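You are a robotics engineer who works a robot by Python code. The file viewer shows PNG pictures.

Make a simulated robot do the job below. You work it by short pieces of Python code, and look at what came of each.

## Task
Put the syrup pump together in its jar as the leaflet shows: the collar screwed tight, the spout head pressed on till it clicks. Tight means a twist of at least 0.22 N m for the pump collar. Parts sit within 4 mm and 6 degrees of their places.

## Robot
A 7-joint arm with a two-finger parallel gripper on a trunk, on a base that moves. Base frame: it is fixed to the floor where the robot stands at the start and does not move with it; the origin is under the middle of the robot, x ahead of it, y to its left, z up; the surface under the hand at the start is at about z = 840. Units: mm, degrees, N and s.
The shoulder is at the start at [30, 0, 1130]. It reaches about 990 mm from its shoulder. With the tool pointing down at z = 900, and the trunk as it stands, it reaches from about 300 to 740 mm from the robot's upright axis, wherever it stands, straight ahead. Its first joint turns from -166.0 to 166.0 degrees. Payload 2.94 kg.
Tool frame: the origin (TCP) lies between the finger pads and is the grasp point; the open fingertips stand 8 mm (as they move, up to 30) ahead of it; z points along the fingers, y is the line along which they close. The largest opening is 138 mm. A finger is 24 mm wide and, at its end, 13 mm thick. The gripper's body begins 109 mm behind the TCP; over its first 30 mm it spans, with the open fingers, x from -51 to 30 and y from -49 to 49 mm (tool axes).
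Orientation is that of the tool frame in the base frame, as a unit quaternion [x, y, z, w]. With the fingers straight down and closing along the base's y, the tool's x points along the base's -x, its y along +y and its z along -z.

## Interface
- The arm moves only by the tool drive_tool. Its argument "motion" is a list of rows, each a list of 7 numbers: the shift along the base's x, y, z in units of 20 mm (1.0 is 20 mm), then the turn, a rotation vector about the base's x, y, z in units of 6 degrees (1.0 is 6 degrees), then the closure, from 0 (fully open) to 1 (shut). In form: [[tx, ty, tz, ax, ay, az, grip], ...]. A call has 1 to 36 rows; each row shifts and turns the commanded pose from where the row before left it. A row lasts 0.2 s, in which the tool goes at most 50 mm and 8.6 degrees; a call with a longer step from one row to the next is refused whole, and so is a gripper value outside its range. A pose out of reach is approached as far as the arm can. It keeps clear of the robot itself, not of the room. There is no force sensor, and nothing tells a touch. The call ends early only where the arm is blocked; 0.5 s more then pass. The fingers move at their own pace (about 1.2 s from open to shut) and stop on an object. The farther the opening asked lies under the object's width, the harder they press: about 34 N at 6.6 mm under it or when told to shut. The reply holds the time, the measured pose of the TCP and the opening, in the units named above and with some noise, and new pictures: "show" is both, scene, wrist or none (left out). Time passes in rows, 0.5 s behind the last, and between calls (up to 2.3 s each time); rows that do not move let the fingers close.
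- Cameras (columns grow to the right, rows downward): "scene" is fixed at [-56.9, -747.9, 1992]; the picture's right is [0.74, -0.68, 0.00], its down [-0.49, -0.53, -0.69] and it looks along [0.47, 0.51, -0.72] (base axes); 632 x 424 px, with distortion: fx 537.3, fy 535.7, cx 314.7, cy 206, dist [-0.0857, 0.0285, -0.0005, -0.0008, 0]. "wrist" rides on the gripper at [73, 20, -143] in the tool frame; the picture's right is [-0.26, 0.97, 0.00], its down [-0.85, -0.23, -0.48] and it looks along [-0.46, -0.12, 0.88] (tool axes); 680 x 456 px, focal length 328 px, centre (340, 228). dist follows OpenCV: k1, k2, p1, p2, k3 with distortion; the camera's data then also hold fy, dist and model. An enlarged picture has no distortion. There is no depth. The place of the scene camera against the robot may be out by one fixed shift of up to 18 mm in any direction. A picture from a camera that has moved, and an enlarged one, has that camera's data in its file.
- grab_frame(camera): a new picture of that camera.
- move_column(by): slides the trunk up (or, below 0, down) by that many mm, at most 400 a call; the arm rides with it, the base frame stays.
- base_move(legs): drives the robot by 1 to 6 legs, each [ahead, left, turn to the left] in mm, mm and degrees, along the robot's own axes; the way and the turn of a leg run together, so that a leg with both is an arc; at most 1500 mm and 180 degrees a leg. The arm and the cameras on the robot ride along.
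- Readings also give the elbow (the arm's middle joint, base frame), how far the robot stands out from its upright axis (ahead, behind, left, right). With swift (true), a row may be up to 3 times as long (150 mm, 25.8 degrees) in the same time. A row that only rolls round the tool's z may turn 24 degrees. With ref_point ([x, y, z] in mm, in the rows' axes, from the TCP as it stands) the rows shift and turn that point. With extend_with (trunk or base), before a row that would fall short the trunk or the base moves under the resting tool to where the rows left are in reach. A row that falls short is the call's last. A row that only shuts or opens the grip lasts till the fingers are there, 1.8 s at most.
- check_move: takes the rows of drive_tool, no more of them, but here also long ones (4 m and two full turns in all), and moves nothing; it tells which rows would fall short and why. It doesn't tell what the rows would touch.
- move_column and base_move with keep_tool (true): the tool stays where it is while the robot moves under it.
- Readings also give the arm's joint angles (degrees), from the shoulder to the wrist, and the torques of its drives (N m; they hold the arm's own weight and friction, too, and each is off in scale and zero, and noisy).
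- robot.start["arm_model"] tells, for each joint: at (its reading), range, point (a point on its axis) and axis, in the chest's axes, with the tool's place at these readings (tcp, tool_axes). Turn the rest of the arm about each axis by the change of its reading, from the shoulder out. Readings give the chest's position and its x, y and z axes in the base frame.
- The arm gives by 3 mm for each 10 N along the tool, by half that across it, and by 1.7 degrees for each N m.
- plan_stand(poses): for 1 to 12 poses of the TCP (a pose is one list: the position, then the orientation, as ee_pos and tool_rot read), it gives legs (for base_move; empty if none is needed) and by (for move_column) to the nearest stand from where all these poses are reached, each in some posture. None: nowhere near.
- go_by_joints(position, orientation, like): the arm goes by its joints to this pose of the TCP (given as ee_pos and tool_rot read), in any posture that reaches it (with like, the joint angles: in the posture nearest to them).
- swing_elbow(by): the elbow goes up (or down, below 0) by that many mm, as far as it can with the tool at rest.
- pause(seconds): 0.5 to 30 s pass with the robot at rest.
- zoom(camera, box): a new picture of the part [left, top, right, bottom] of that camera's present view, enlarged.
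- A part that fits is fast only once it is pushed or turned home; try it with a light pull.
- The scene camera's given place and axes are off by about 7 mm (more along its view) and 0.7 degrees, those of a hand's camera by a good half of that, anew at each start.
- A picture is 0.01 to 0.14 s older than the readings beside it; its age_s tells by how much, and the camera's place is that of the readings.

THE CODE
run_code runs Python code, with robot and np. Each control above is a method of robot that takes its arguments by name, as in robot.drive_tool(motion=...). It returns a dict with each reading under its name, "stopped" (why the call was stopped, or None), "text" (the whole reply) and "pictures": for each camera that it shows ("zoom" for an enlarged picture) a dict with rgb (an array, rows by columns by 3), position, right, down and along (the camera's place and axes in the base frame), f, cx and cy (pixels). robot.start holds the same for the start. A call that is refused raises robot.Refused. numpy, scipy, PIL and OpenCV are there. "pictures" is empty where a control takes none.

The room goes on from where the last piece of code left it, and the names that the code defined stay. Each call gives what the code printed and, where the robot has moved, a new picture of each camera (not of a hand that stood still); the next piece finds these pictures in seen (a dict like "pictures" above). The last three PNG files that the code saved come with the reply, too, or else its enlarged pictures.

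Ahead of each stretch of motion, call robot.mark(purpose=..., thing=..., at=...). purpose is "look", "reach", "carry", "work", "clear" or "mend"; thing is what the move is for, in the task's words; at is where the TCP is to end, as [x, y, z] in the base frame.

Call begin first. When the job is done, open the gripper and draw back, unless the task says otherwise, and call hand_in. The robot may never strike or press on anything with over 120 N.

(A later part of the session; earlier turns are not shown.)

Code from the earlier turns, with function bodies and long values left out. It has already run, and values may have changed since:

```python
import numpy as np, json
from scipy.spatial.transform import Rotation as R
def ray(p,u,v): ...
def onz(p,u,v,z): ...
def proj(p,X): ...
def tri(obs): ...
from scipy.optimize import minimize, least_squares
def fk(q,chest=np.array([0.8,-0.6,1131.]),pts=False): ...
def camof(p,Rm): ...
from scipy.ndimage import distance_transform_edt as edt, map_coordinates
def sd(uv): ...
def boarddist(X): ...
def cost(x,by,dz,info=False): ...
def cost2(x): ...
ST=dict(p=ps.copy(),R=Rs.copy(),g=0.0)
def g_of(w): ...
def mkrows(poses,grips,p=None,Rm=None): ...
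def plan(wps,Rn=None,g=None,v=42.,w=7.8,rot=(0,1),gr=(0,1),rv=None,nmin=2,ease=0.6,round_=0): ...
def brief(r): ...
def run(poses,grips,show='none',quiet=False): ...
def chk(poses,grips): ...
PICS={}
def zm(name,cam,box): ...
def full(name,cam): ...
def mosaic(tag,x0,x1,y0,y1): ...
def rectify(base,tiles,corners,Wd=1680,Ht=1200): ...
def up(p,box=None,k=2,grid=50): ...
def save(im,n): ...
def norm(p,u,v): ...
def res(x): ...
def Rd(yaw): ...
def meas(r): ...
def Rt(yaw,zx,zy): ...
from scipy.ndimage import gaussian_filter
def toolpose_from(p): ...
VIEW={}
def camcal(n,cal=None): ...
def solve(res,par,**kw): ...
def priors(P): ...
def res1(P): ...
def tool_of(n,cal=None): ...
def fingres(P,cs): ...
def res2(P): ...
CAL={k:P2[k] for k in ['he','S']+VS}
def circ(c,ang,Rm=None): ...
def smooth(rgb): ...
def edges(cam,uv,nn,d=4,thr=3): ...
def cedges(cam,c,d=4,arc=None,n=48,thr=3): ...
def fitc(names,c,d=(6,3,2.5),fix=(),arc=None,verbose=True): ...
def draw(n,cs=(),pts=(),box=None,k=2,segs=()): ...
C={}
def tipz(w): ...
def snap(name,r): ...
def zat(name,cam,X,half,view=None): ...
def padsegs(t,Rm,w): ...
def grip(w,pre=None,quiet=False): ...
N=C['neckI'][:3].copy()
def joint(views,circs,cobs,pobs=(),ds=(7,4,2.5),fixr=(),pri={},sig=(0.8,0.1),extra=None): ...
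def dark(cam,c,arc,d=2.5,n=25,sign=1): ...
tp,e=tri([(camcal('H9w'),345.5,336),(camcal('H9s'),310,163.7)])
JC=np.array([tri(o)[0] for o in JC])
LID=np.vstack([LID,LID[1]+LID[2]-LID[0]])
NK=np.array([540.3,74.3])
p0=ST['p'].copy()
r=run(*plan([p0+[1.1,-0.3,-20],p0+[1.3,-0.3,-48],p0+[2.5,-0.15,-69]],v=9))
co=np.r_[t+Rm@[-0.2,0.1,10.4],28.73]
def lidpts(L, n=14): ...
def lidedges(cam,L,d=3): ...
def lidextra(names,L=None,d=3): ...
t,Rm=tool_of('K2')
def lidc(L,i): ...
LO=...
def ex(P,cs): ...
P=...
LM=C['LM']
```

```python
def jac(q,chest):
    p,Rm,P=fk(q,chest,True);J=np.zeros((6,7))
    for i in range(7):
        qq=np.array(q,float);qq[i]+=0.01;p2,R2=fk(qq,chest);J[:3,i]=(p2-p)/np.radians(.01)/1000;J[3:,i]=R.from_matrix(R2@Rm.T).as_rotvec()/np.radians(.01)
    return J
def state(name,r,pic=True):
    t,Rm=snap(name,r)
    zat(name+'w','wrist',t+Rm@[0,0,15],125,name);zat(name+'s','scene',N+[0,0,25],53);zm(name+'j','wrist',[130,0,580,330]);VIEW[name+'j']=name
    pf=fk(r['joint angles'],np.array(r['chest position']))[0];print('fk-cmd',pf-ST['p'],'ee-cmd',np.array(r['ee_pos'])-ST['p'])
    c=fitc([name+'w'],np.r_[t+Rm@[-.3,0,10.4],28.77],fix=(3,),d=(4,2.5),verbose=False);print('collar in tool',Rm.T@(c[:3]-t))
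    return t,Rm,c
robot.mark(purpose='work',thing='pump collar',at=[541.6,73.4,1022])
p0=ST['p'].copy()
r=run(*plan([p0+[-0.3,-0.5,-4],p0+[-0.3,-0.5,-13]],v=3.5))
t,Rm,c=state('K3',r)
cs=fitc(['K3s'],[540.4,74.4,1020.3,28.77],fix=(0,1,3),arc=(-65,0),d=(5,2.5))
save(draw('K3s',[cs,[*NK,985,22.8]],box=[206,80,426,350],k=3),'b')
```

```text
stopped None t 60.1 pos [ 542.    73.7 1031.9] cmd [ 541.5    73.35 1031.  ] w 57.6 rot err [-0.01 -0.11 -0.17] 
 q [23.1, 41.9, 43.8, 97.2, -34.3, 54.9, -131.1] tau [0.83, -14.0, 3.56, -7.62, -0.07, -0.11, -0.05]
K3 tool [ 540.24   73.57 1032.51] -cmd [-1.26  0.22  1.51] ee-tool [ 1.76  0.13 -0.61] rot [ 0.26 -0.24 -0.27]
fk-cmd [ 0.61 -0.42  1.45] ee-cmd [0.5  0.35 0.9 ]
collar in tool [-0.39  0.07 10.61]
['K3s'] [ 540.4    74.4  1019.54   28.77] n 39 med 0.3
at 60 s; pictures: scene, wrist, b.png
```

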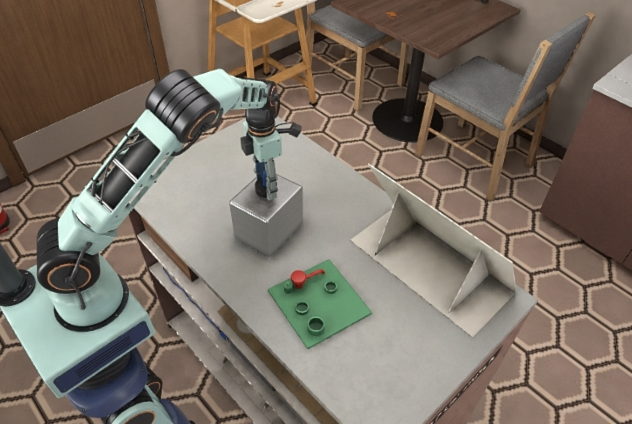

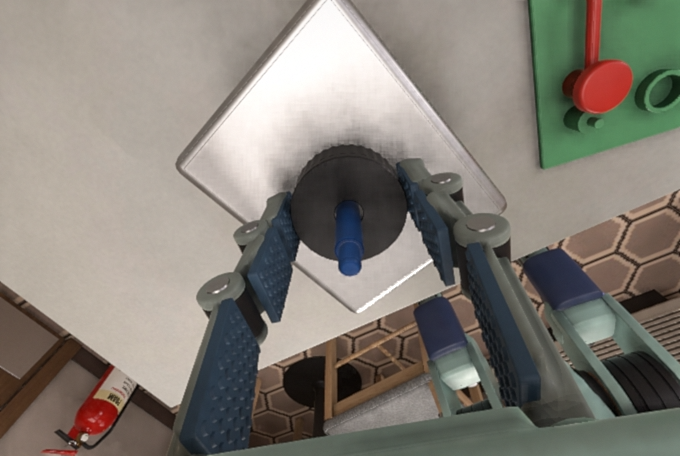

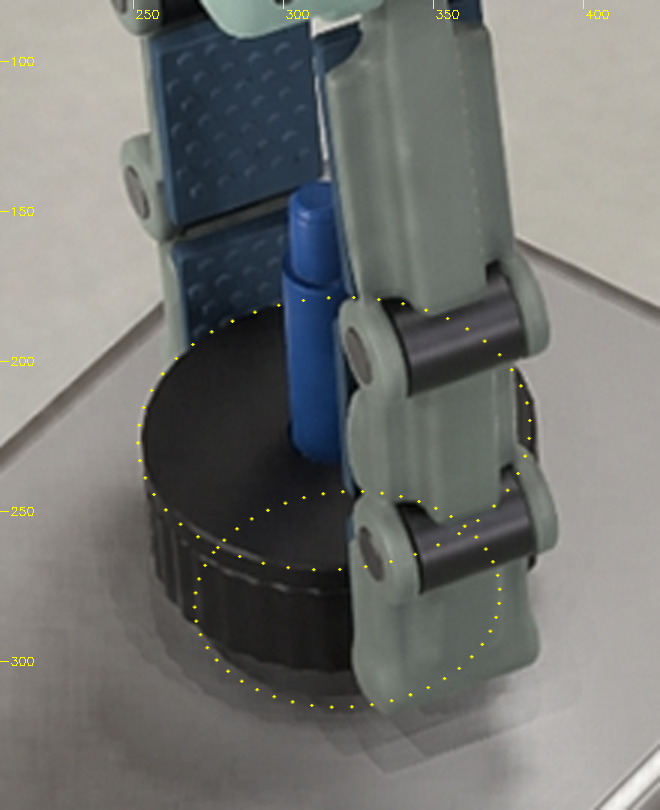

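```python
r=run(*plan([ST['p']+[-0.3,0,-7]],v=3))
t,Rm,c=state('K4',r)
cs=fitc(['K4s'],[540.4,74.4,1014,28.77],fix=(0,1,3),arc=(-65,0),d=(5,2.5))
save(draw('K4s',[cs,[*NK,985,22.8]],box=[206,80,426,350],k=3),'b')
```

```text
stopped None t 60.9 pos [ 540.1   73.9 1030. ] cmd [ 541.2    73.35 1024.  ] w 57.6 rot err [-0.03 -0.23 -0.17] 
 q [22.9, 42.2, 43.6, 97.3, -34.5, 54.5, -130.9] tau [1.18, -10.22, 1.82, -5.1, -0.17, 0.1, -0.1]
K4 tool [ 540.69   74.08 1027.98] -cmd [-0.51  0.73  3.98] ee-tool [-0.59 -0.18  2.02] rot [ 0.17 -0.3  -0.13]
fk-cmd [0.31 0.5  5.27] ee-cmd [-1.1   0.55  6.  ]
collar in tool [-0.54  0.03 10.72]
['K4s'] [ 540.4    74.4  1017.13   28.77] n 40 med 0.41
at 61 s; pictures: scene, wrist, b.png
```

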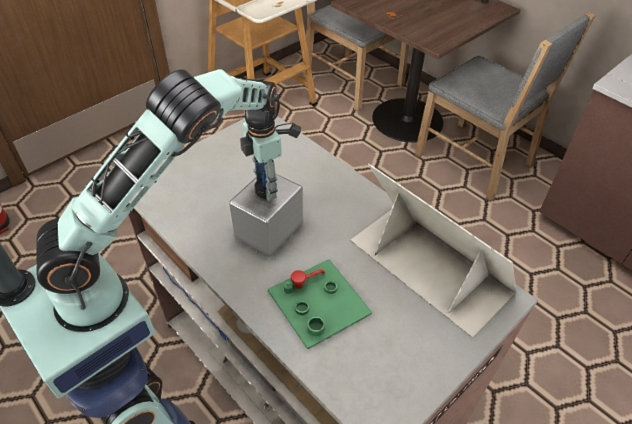

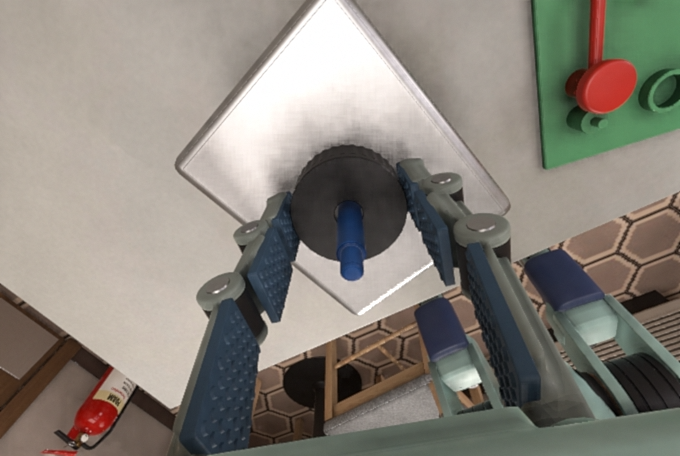

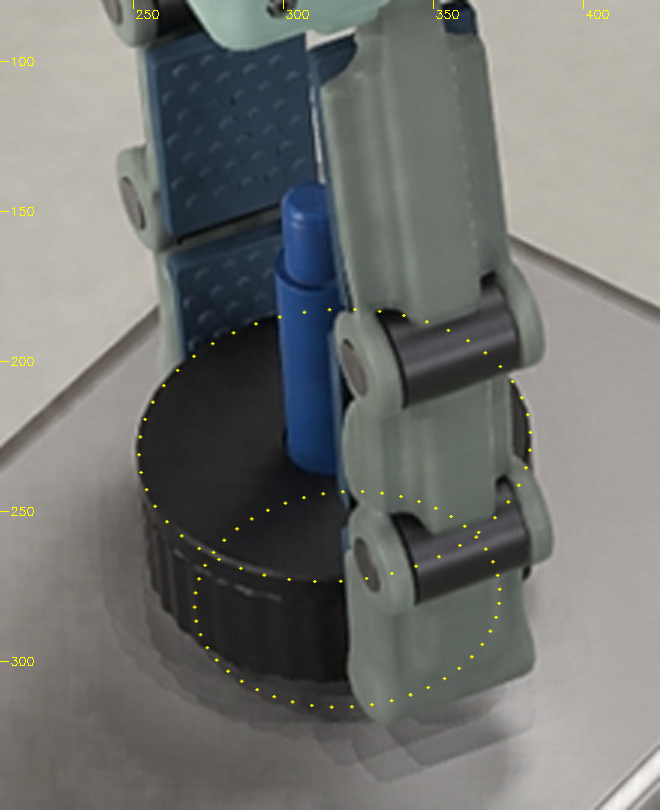

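```python
YAW=dict(v=345.)
def turn(deg,dz=0.,step=18.,dxy=(0,0),quiet=False):
    """clockwise from above by deg; the shift goes into the first and last rows"""
    po=[];p=ST['p'].copy();y=YAW['v'];sg=np.sign(deg);a=abs(deg);d=np.array([*dxy,dz],float)
    if a<=16 or step<=8.4:
        n=max(1,int(np.ceil(a/min(step,8.4))));steps=[(a/n,d/n)]*n
    else:
        n=int(np.ceil((a-16)/step));mid=[((a-16)/n,0*d)]*n
        steps=[(8,d/2)]+mid+[(8,d/2)]
    for s_,dd in steps:
        y-=sg*s_;p=p+dd;po.append((p.copy(),Rd(y)))
    YAW['v']=y
    return run(po,[ST['g']]*len(po),quiet=quiet)
def colz(name,z0,arc=None):
    yaw=YAW['v'];az=234.0;ang=np.arange(-80,81,4.);rel=(az+ang-yaw+180)%180-90   # 0 = at a finger
    cam=camcal(name+'s');c=np.array([540.4,74.4,z0,28.77])
    for d in(4,2.5):
        a,e,nn=cedges(cam,c,d,None,n=90);fr=np.abs((a-yaw)%180-90)>42;a,e,nn=a[fr],e[fr],nn[fr]
        s=least_squares(lambda x:np.r_[((proj(cam,circ([x[0],x[1],x[2],28.77],a))-e)*nn).sum(1),(x[0]-540.4)*8,(x[1]-74.4)*8],c[:3],loss='cauchy',f_scale=.5);c[:3]=s.x
    print('collar by scene',c,len(a));return c
colz('K4',1017)
r=turn(120,dz=0)
t,Rm,c=state('K5',r);cs=colz('K5',1016)
save(draw('K5s',[cs,[*NK,985,22.8]],box=[206,80,426,350],k=3),'b');save(draw('K5j',[c],pts=[lidc(LM,i) for i in range(4)]),'a')
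```

```text
collar by scene [ 540.14   74.4  1017.59   28.77] 40
stopped None t 62.9 pos [ 539.7   73.8 1029. ] cmd [ 541.2    73.35 1024.  ] w 57.6 rot err [-0.21 -0.09  0.28] 
 q [3.0, 35.3, 15.3, 97.2, -12.0, 49.1, -27.8] tau [0.39, -12.43, 0.54, -6.82, 0.03, -0.29, -0.01]
K5 tool [ 540.37   72.98 1028.44] -cmd [-0.83 -0.37  4.44] ee-tool [-0.67  0.82  0.56] rot [-0.34 -0.14  0.22]
fk-cmd [-0.28  0.4   4.52] ee-cmd [-1.5   0.45  5.  ]
collar in tool [-0.5  0.  10.6]
collar by scene [ 540.39   74.41 1016.76   28.77] 44
at 63 s; pictures: scene, wrist, b.png, a.png
```

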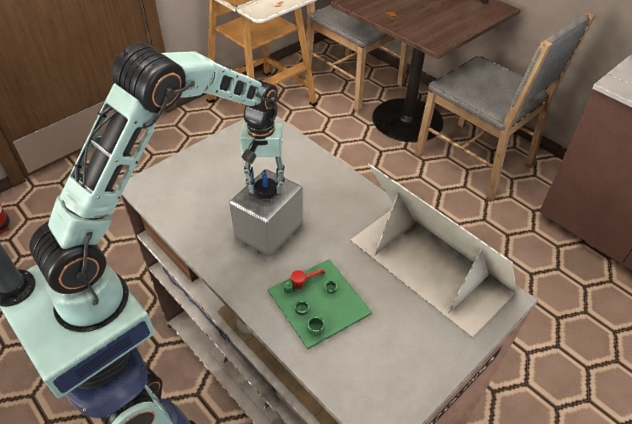

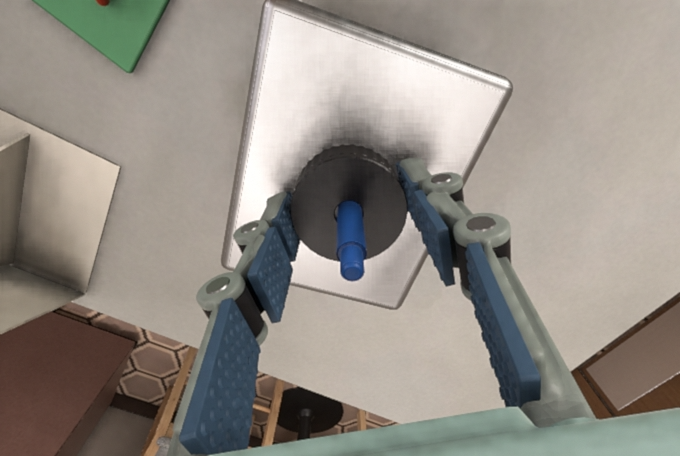

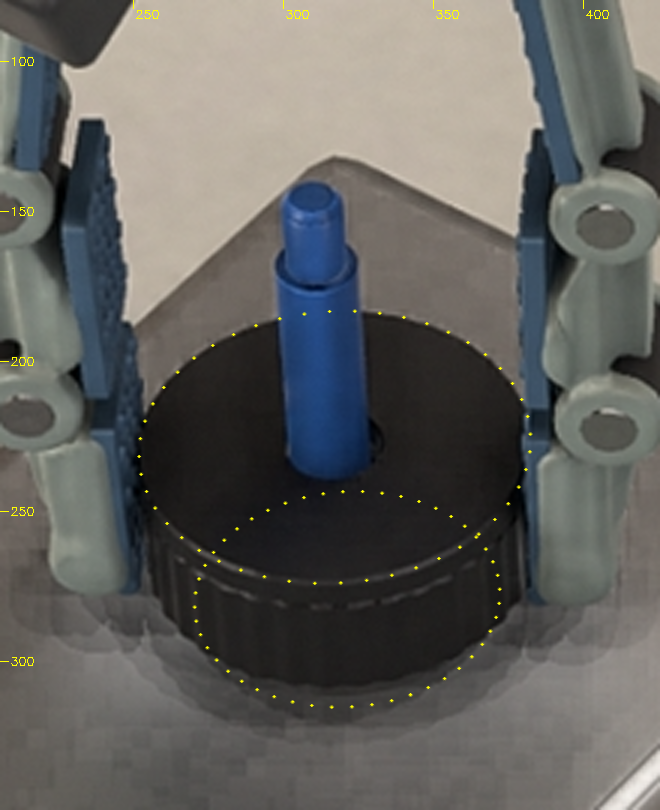

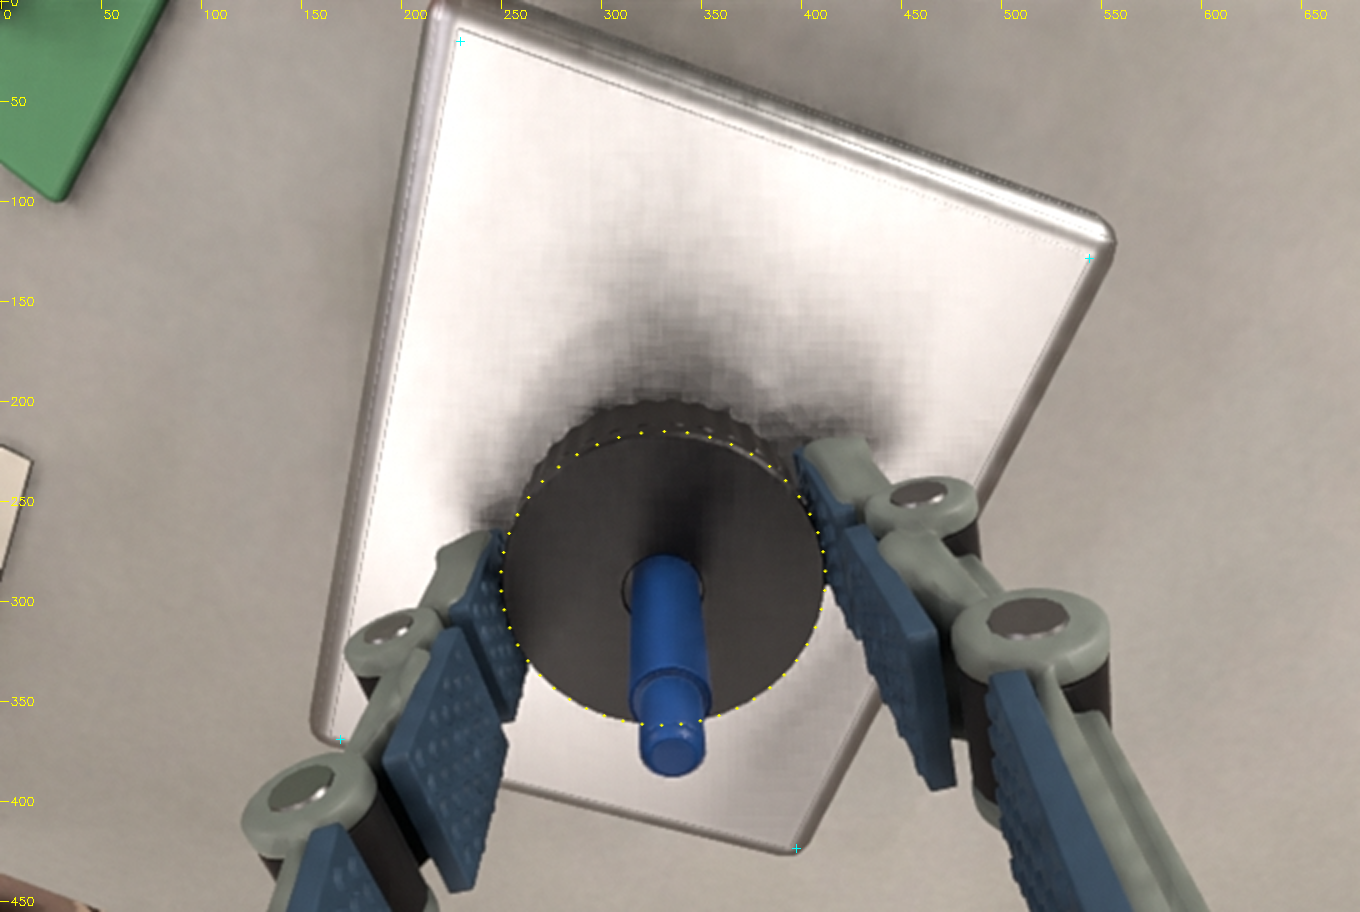

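```python
po=[(ST['p'],Rd(YAW['v']-a)) for a in np.arange(21,211,21)];chk(po,[ST['g']]*len(po))
r=turn(205,step=21,dxy=(-0.3,0.3))
t,Rm,c=state('K6',r);cs=colz('K6',1015)
save(draw('K6s',[cs,[*NK,985,22.8]],box=[206,80,426,350],k=3),'b');save(draw('K1w',[C['co1'],[*C['co1'][:3],7.1],[*C['co1'][:2],C['co1'][2]-4,7.1]],box=[270,170,400,300],k=6),'a')
```

```text
every row is in reach
stopped None t 65.6 pos [ 541.1   73.6 1028.2] cmd [ 540.9    73.65 1024.  ] w 57.6 rot err [ 0.25 -0.07  0.04] 
 q [-32.3, 39.0, -33.2, 97.2, 26.4, 51.6, 148.2] tau [1.92, -12.88, -2.97, -6.25, -0.21, 0.0, -0.09]
K6 tool [ 541.21   73.52 1027.15] -cmd [ 0.31 -0.13  3.15] ee-tool [-0.11  0.08  1.05] rot [ 0.3  -0.09  0.12]
fk-cmd [1.35 0.78 2.71] ee-cmd [ 0.2  -0.05  4.2 ]
collar in tool [-0.46  0.   10.6 ]
collar by scene [ 540.38   74.41 1014.63   28.77] 38
at 66 s; pictures: scene, wrist, b.png, a.png
```

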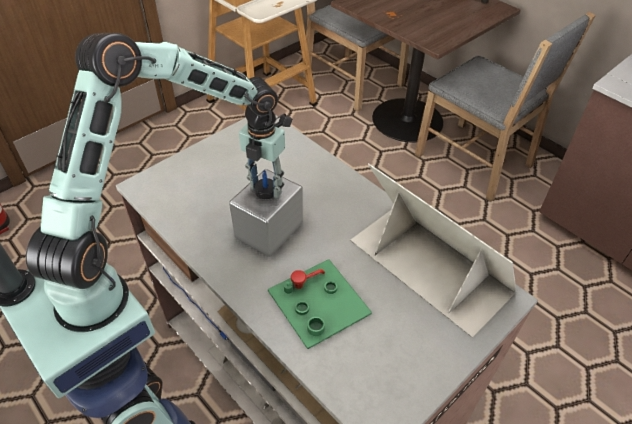

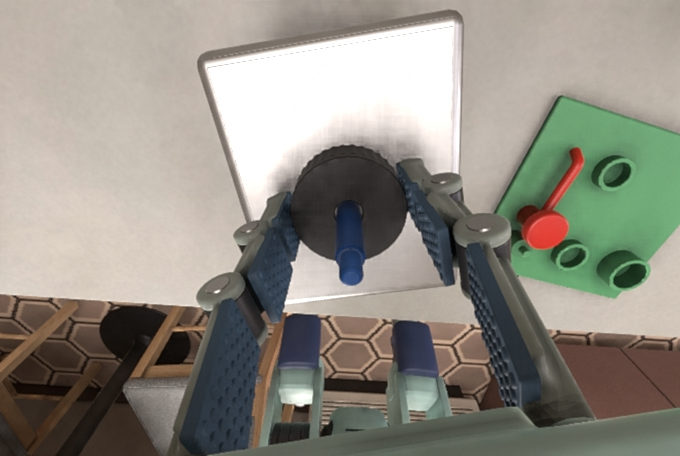

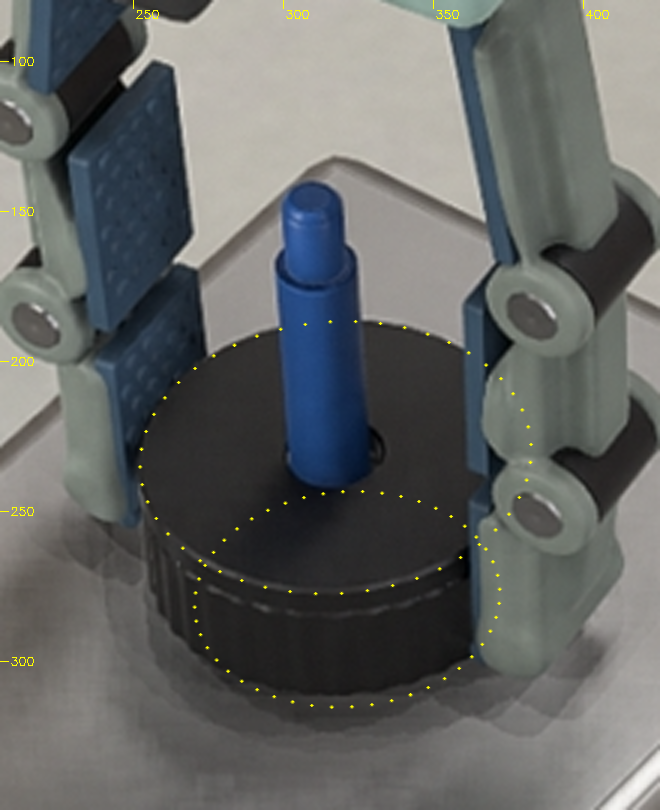

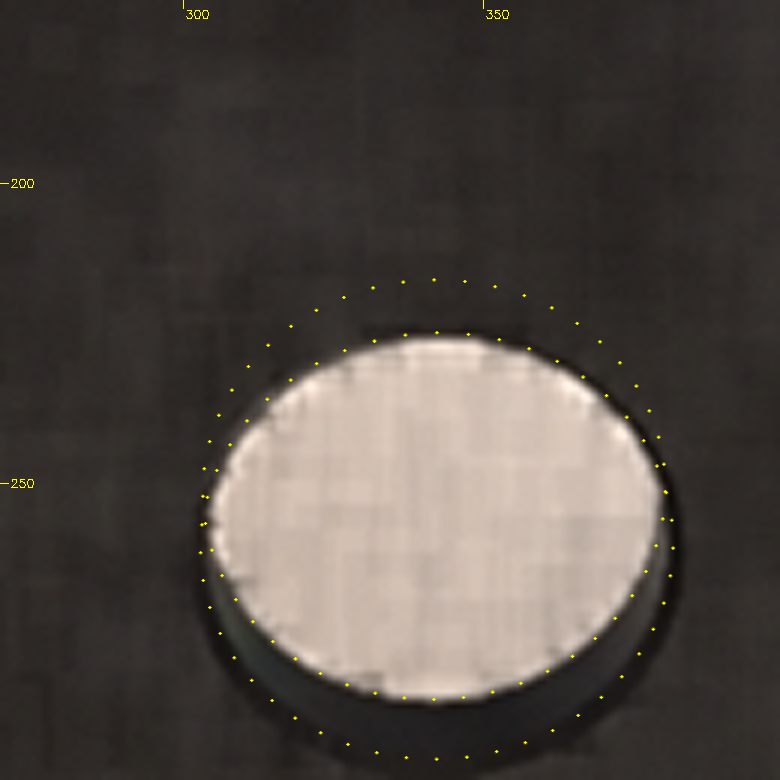

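```python
def rewind(deg,wopen=68,wgrip=55.2,d=(0,0,0)):
    po=[(ST['p'].copy(),ST['R'])];gs=[g_of(wopen)];y=YAW['v'];p=ST['p']+np.array(d,float)
    n=int(np.ceil((deg-8)/23.5));y+=8;po.append((p,Rd(y)));gs.append(g_of(wopen))
    for i in range(n): y+=(deg-8)/n;po.append((p,Rd(y)));gs.append(g_of(wopen))
    YAW['v']=y
    return run(po,gs)
robot.mark(purpose='work',thing='pump collar',at=[541,73.6,1021])
r=rewind(330,d=(0.2,-0.2,0.5))
t,Rm=snap('K7',r);zat('K7w','wrist',[540.4,74.4,1014.6],125,'K7');zat('K7s','scene',N+[0,0,25],53);cs=colz('K7',1014.6)
c=fitc(['K7w'],cs,fix=(3,),d=(8,4,2.5));print('collar in tool',Rm.T@(c[:3]-t))
save(draw('K7w',[c],segs=padsegs(t,Rm,r['width'])),'a')
```

```text
stopped None t 69.4 pos [ 539.6   72.9 1027.3] cmd [ 541.1    73.45 1024.5 ] w 67.5 rot err [-0.02 -0.23  0.13] 
 q [23.0, 42.3, 43.7, 97.6, -35.0, 54.4, -135.8] tau [0.82, -13.71, 3.88, -7.77, -0.12, 0.03, -0.09]
K7 tool [ 540.52   72.25 1025.19] -cmd [-0.58 -1.2   0.69] ee-tool [-0.92  0.65  2.11] rot [-0.04 -0.24  0.1 ]
collar by scene [ 540.02   74.41 1014.65   28.77] 35
['K7w'] [ 541.05   73.28 1015.23   28.77] n 41 med 0.22
collar in tool [ 0.3  -1.1   9.96]
at 69 s; pictures: scene, wrist, a.png
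```

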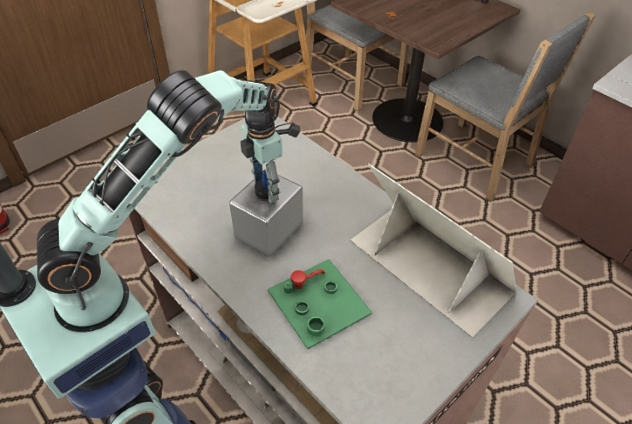

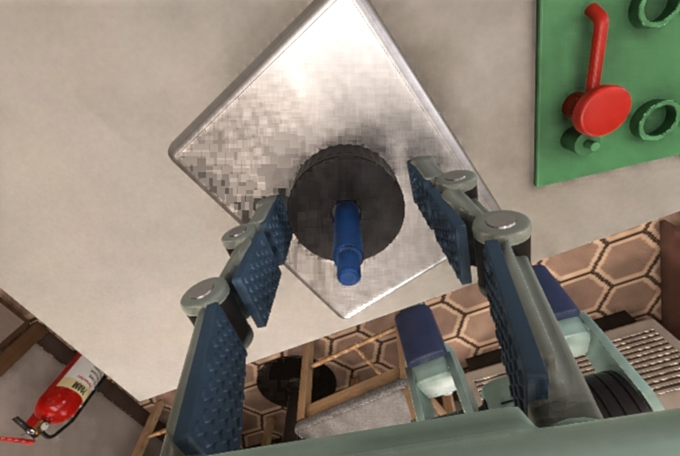

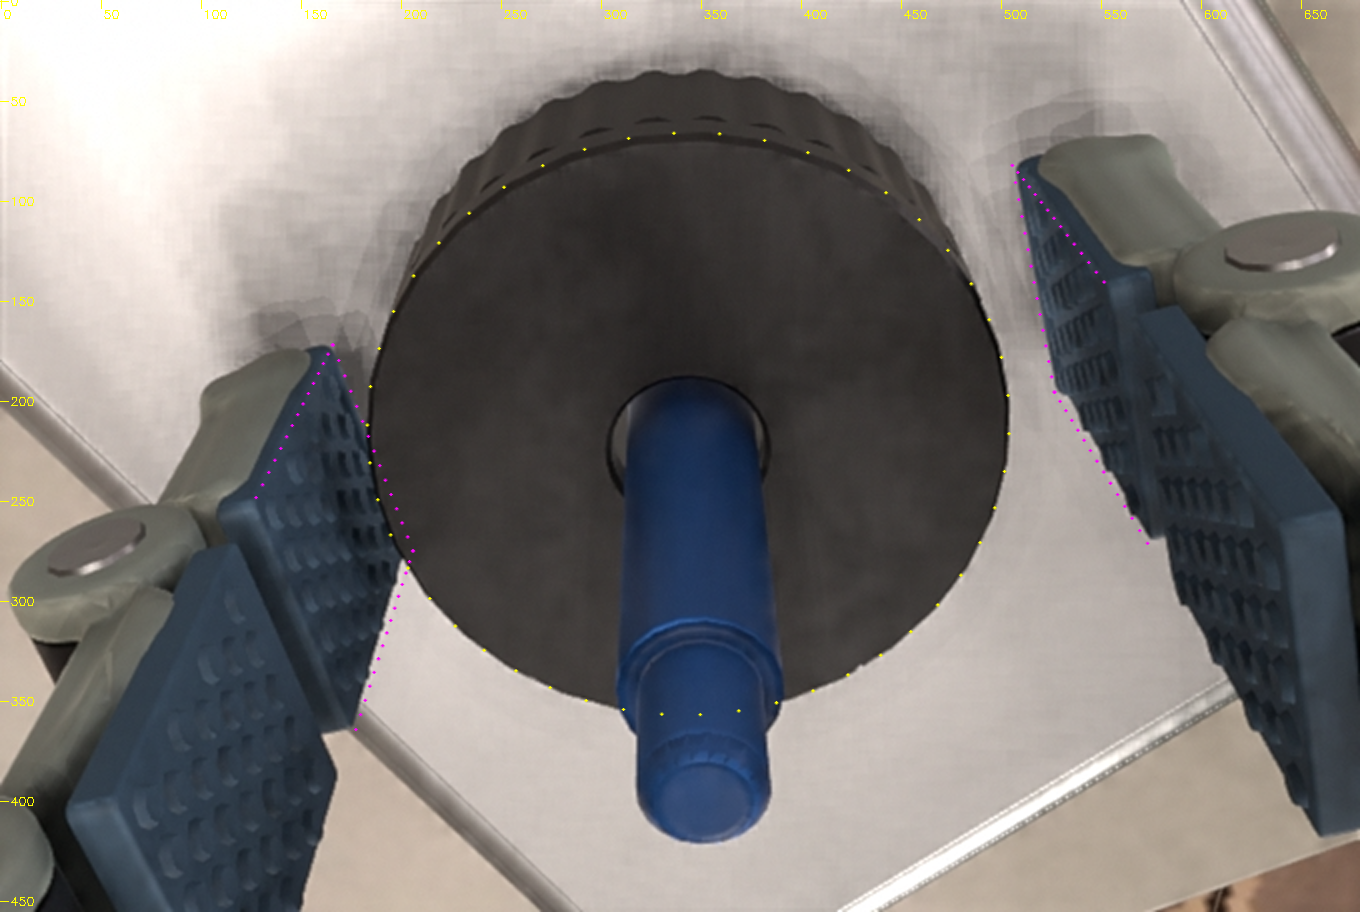

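```python
r=grip(55.2,pre=([0.4,0.6,0],62))
r=turn(220,dz=-2.4,step=21)
t,Rm,c=state('K8',r);cs=colz('K8',1012.6)
save(draw('K8s',[cs,[*NK,985,22.8]],box=[206,80,426,350],k=3),'b')
```

```text
stopped None t 70.6 pos [ 540.    74.6 1026.2] cmd [ 541.5    74.05 1024.5 ] w 57.6 rot err [-0.13 -0.22  0.24] 
 q [22.7, 42.6, 43.6, 97.3, -35.1, 54.5, -135.7] tau [0.06, -14.13, 4.27, -8.46, -0.01, -0.75, -0.07]
stopped None t 73.4 pos [ 541.3   75.  1023.6] cmd [ 541.5    74.05 1022.1 ] w 57.6 rot err [0.2  0.16 0.2 ] 
 q [-13.0, 35.0, -6.6, 97.1, 5.5, 48.3, 53.9] tau [1.08, -15.65, -0.72, -8.48, 0.02, -0.35, -0.04]
K8 tool [ 540.46   73.11 1023.05] -cmd [-1.04 -0.94  0.95] ee-tool [0.84 1.89 0.55] rot [ 0.16  0.28 -0.04]
fk-cmd [-0.99  1.31  1.98] ee-cmd [-0.2   0.95  1.5 ]
collar in tool [0.06 0.07 8.75]
collar by scene [ 540.33   74.42 1012.97   28.77] 41
at 73 s; pictures: scene, wrist, b.png
```

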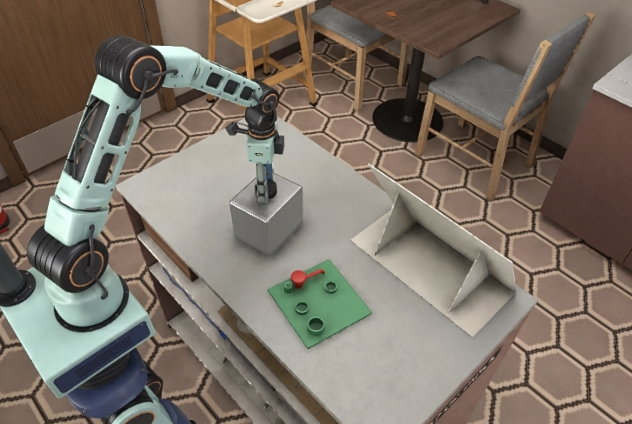

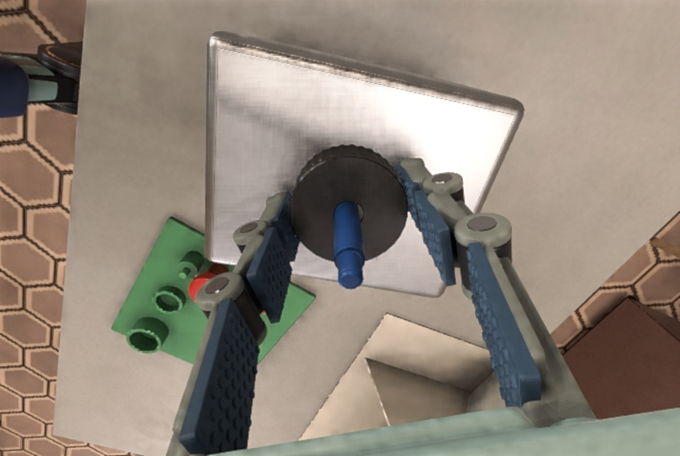

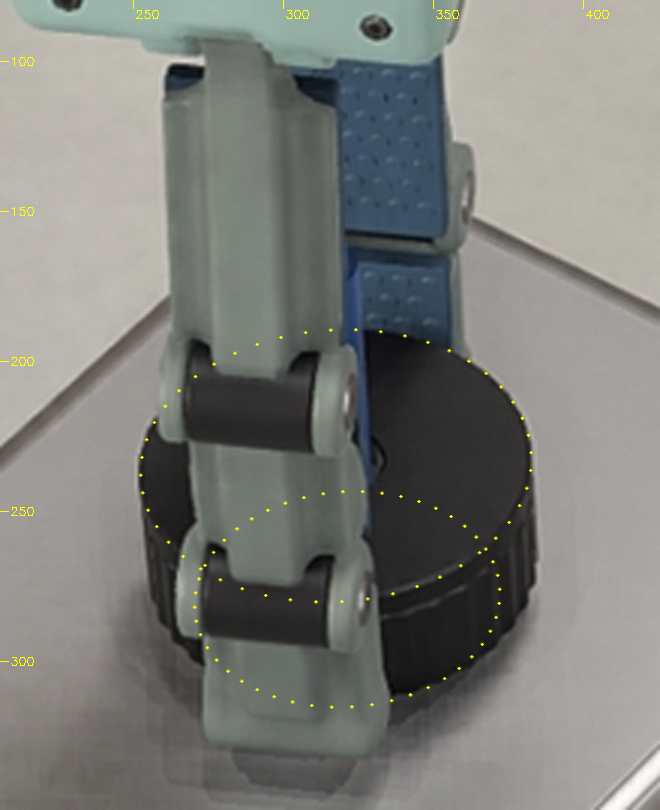

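```python
r=turn(112,dz=-0.9,step=20)
t,Rm,c=state('K9',r);cs=colz('K9',1012)
save(draw('K9s',[cs,[*NK,985,22.8]],box=[206,80,426,350],k=3),'b')
```

```text
stopped None t 75.1 pos [ 541.8   74.1 1022.7] cmd [ 541.5    74.05 1021.2 ] w 57.6 rot err [ 0.38 -0.17  0.06] 
 q [-32.1, 39.2, -33.0, 97.4, 26.7, 51.2, 150.0] tau [0.13, -13.86, -2.86, -7.5, 0.09, -0.06, -0.04]
K9 tool [ 539.04   73.21 1022.04] -cmd [-2.46 -0.84  0.84] ee-tool [2.76 0.89 0.66] rot [ 0.4  -0.18 -0.03]
fk-cmd [-0.93  1.38  1.28] ee-cmd [0.3  0.05 1.5 ]
collar in tool [-0.33 -0.03  9.09]
collar by scene [ 540.39   74.41 1012.14   28.77] 40
at 75 s; pictures: scene, wrist, b.png
```

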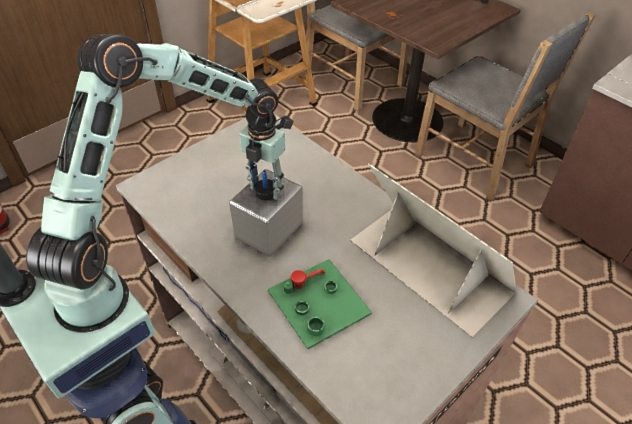

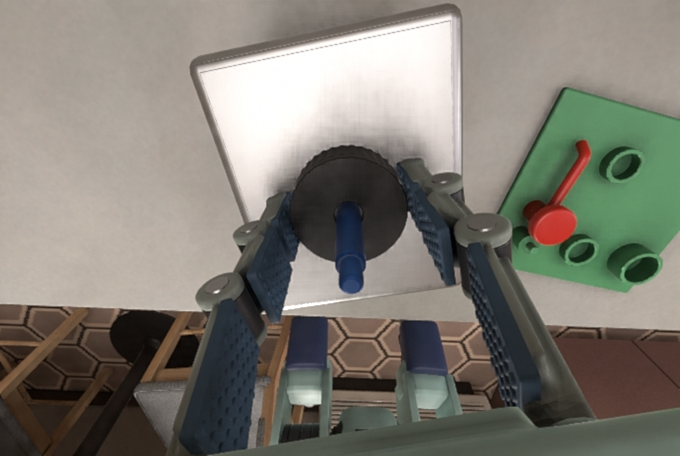

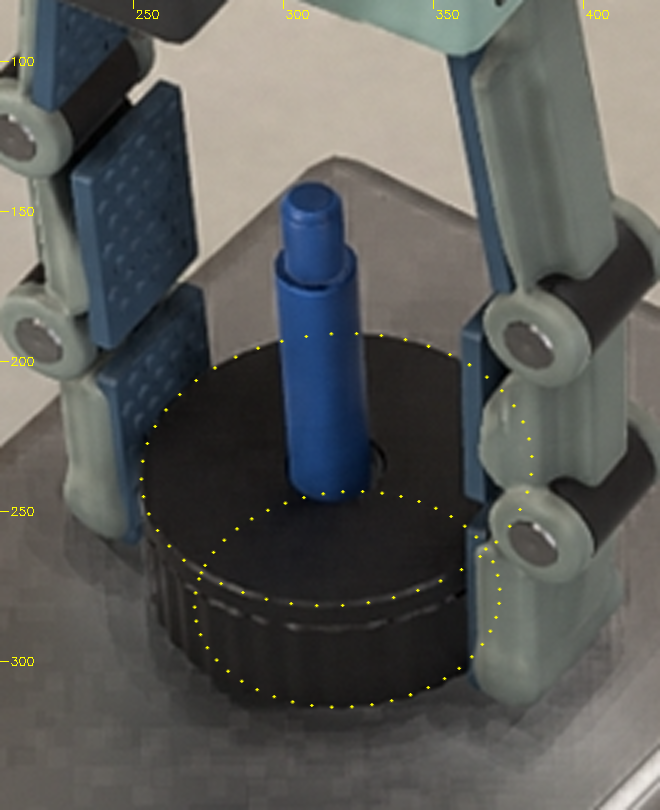

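```python
r=rewind(332,d=(0,0,0.6))
r=grip(55.2)
r=turn(130,dz=-1.2,step=20)
t,Rm,c=state('K10',r);cs=colz('K10',1011)
TQ=[(130,r['joint torques'][6])];tot=130
while tot<330 and TQ[-1][1]<0.07 and not r['stopped']:
    r=turn(24,dz=-0.2,step=8,quiet=True);tot+=24;TQ.append((tot,r['joint torques'][6]))
    print(tot,r['joint torques'],r['joint angles'][6],R.from_matrix(meas(r)[1]@ST['R'].T).as_rotvec(degrees=True),r['ee_pos'],r['width'])
    if tot>=322: break
t,Rm,c=state('K11',r);cs=colz('K11',1010)
save(draw('K11s',[cs,[*NK,985,22.8]],box=[206,80,426,350],k=3),'b');save(draw('K11j',[c],pts=[lidc(LM,i) for i in range(4)]),'a')
```

```text
stopped None t 79.0 pos [ 541.4   74.  1023.3] cmd [ 541.5    74.05 1021.8 ] w 67.9 rot err [-0.03 -0.34  0.13] 
 q [23.2, 43.0, 44.2, 97.6, -36.0, 54.3, -135.1] tau [0.34, -14.51, 3.42, -7.26, 0.0, -0.12, -0.03]
stopped None t 79.7 pos [ 541.4   73.9 1023.3] cmd [ 541.5    74.05 1021.8 ] w 57.9 rot err [-0.03 -0.34  0.13] 
 q [23.2, 43.0, 44.2, 97.6, -36.0, 54.3, -135.1] tau [0.84, -14.16, 3.87, -7.47, -0.09, 0.0, -0.15]
stopped None t 81.7 pos [ 540.3   73.2 1024. ] cmd [ 541.5    74.05 1020.6 ] w 57.9 rot err [ 0.    0.   -0.38] 
 q [2.0, 35.7, 13.8, 97.4, -10.8, 48.2, -23.2] tau [-0.16, -15.14, 1.24, -9.89, 0.17, -0.76, 0.02]
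K10 tool [ 540.81   72.77 1021.7 ] -cmd [-0.69 -1.28  1.1 ] ee-tool [-0.51  0.43  2.3 ] rot [-0.11 -0.13 -0.39]
fk-cmd [-1.78  1.    1.53] ee-cmd [-1.2  -0.85  3.4 ]
collar in tool [-0.38  0.07  9.54]
collar by scene [ 540.42   74.38 1010.86   28.77] 43
154 [0.22, -15.3, 0.51, -10.41, 0.07, -1.09, -0.01] -2.7 [-0.16  0.32 -0.13] [540.4, 73.5, 1023.8] 57.9
178 [0.44, -14.65, -0.17, -9.93, 0.05, -1.25, -0.02] 17.8 [ 0.15  0.45 -0.38] [540.4, 73.6, 1023.5] 57.9
202 [0.28, -14.6, -0.48, -8.1, 0.04, -0.39, -0.03] 38.2 [ 0.2   0.3  -0.16] [540.8, 75.2, 1022.2] 57.9
226 [0.2, -13.94, -1.03, -9.26, 0.12, -0.85, 0.01] 58.6 [0.16 0.3  0.05] [541.0, 75.3, 1022.0] 57.9
250 [0.64, -13.71, -1.76, -8.31, 0.05, -0.44, 0.15] 79.2 [0.06 0.25 0.14] [541.2, 73.8, 1022.0] 57.9
K11 tool [ 539.95   72.84 1020.39] -cmd [-1.55 -1.21  0.79] ee-tool [1.25 0.96 1.61] rot [ 0.04  0.31 -0.04]
fk-cmd [-0.11 -0.59  2.79] ee-cmd [-0.3  -0.25  2.4 ]
collar in tool [ 0.14 -0.13  9.27]
collar by scene [ 540.42   74.38 1009.79   28.77] 34
at 86 s; pictures: scene, wrist, b.png, a.png
```

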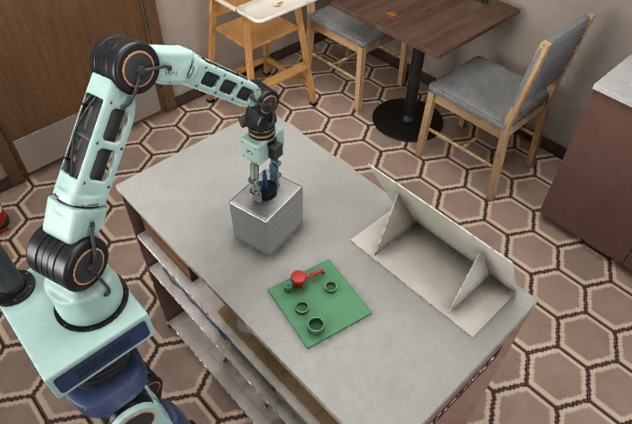

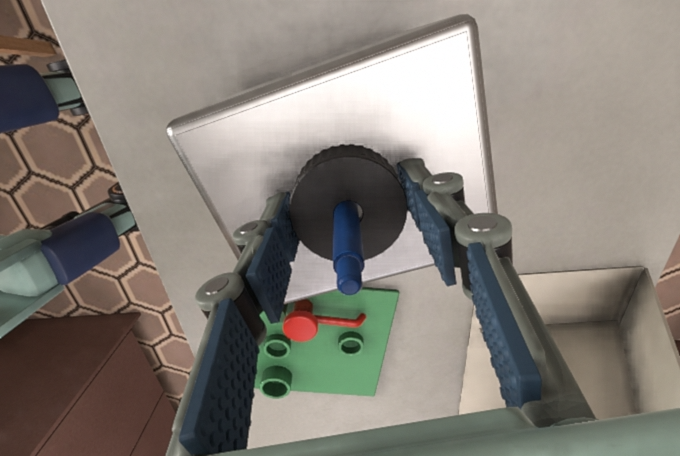

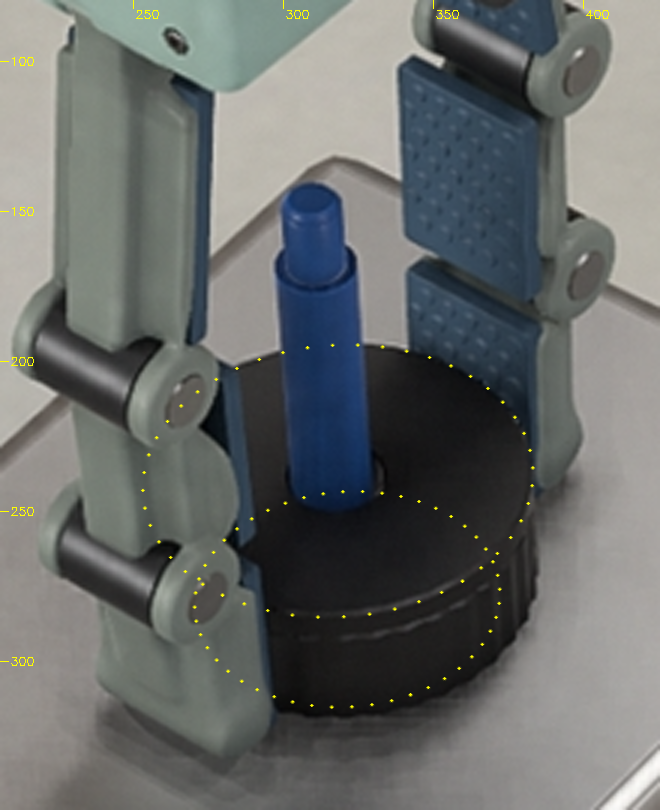

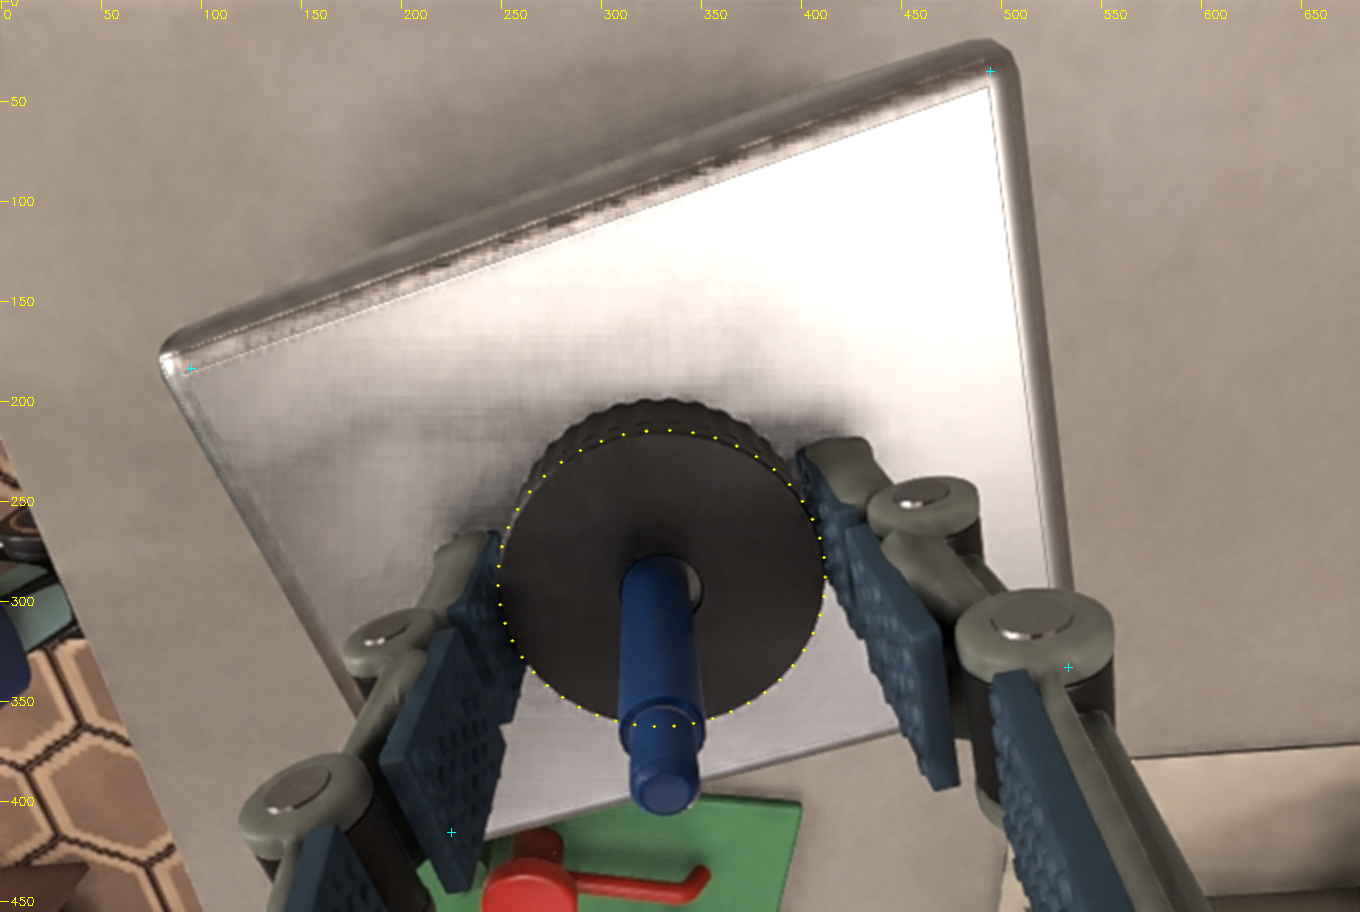

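```python
def ribs(name):
    return zm(name,'wrist',[292,128,406,204])
def jarpic(name):
    p=zm(name,'scene',[215,160,325,262]);VIEW[name]='S';return p
ribs('R0');jarpic('J0')
r=turn(7,step=8);TQ.append((tot+7,r['joint torques'][6]));tot+=7
ribs('R1');jarpic('J1')
save(np.vstack([up(PICS['K10w'],[190,10,490,130],k=4,grid=0),up(PICS['K11w'],[190,10,490,130],k=4,grid=0)]),'a')
save(np.vstack([up(PICS[n],[0,70,680,260],k=2) for n in('R0','R1')]),'b')
def jarsegs():
    return [(JC[i],JC[(i+1)%4]) for i in range(4)]+[(JC[i],[*JC[i][:2],842]) for i in range(3)]
save(np.hstack([draw('Z2',segs=jarsegs(),box=[140,30,470,410]),draw('J1',segs=jarsegs(),box=[140,30,470,410])]),'c')
```

```text
stopped None t 87.1 pos [ 541.    73.6 1021.7] cmd [ 541.5    74.05 1019.6 ] w 56.7 rot err [0.32 0.33 0.24] 
 q [-20.2, 36.2, -16.3, 97.2, 13.1, 48.6, 84.9] tau [0.54, -14.72, -1.87, -8.41, 0.04, -0.03, 0.09]
at 87 s; pictures: scene, wrist, a.png, b.png, c.png
```

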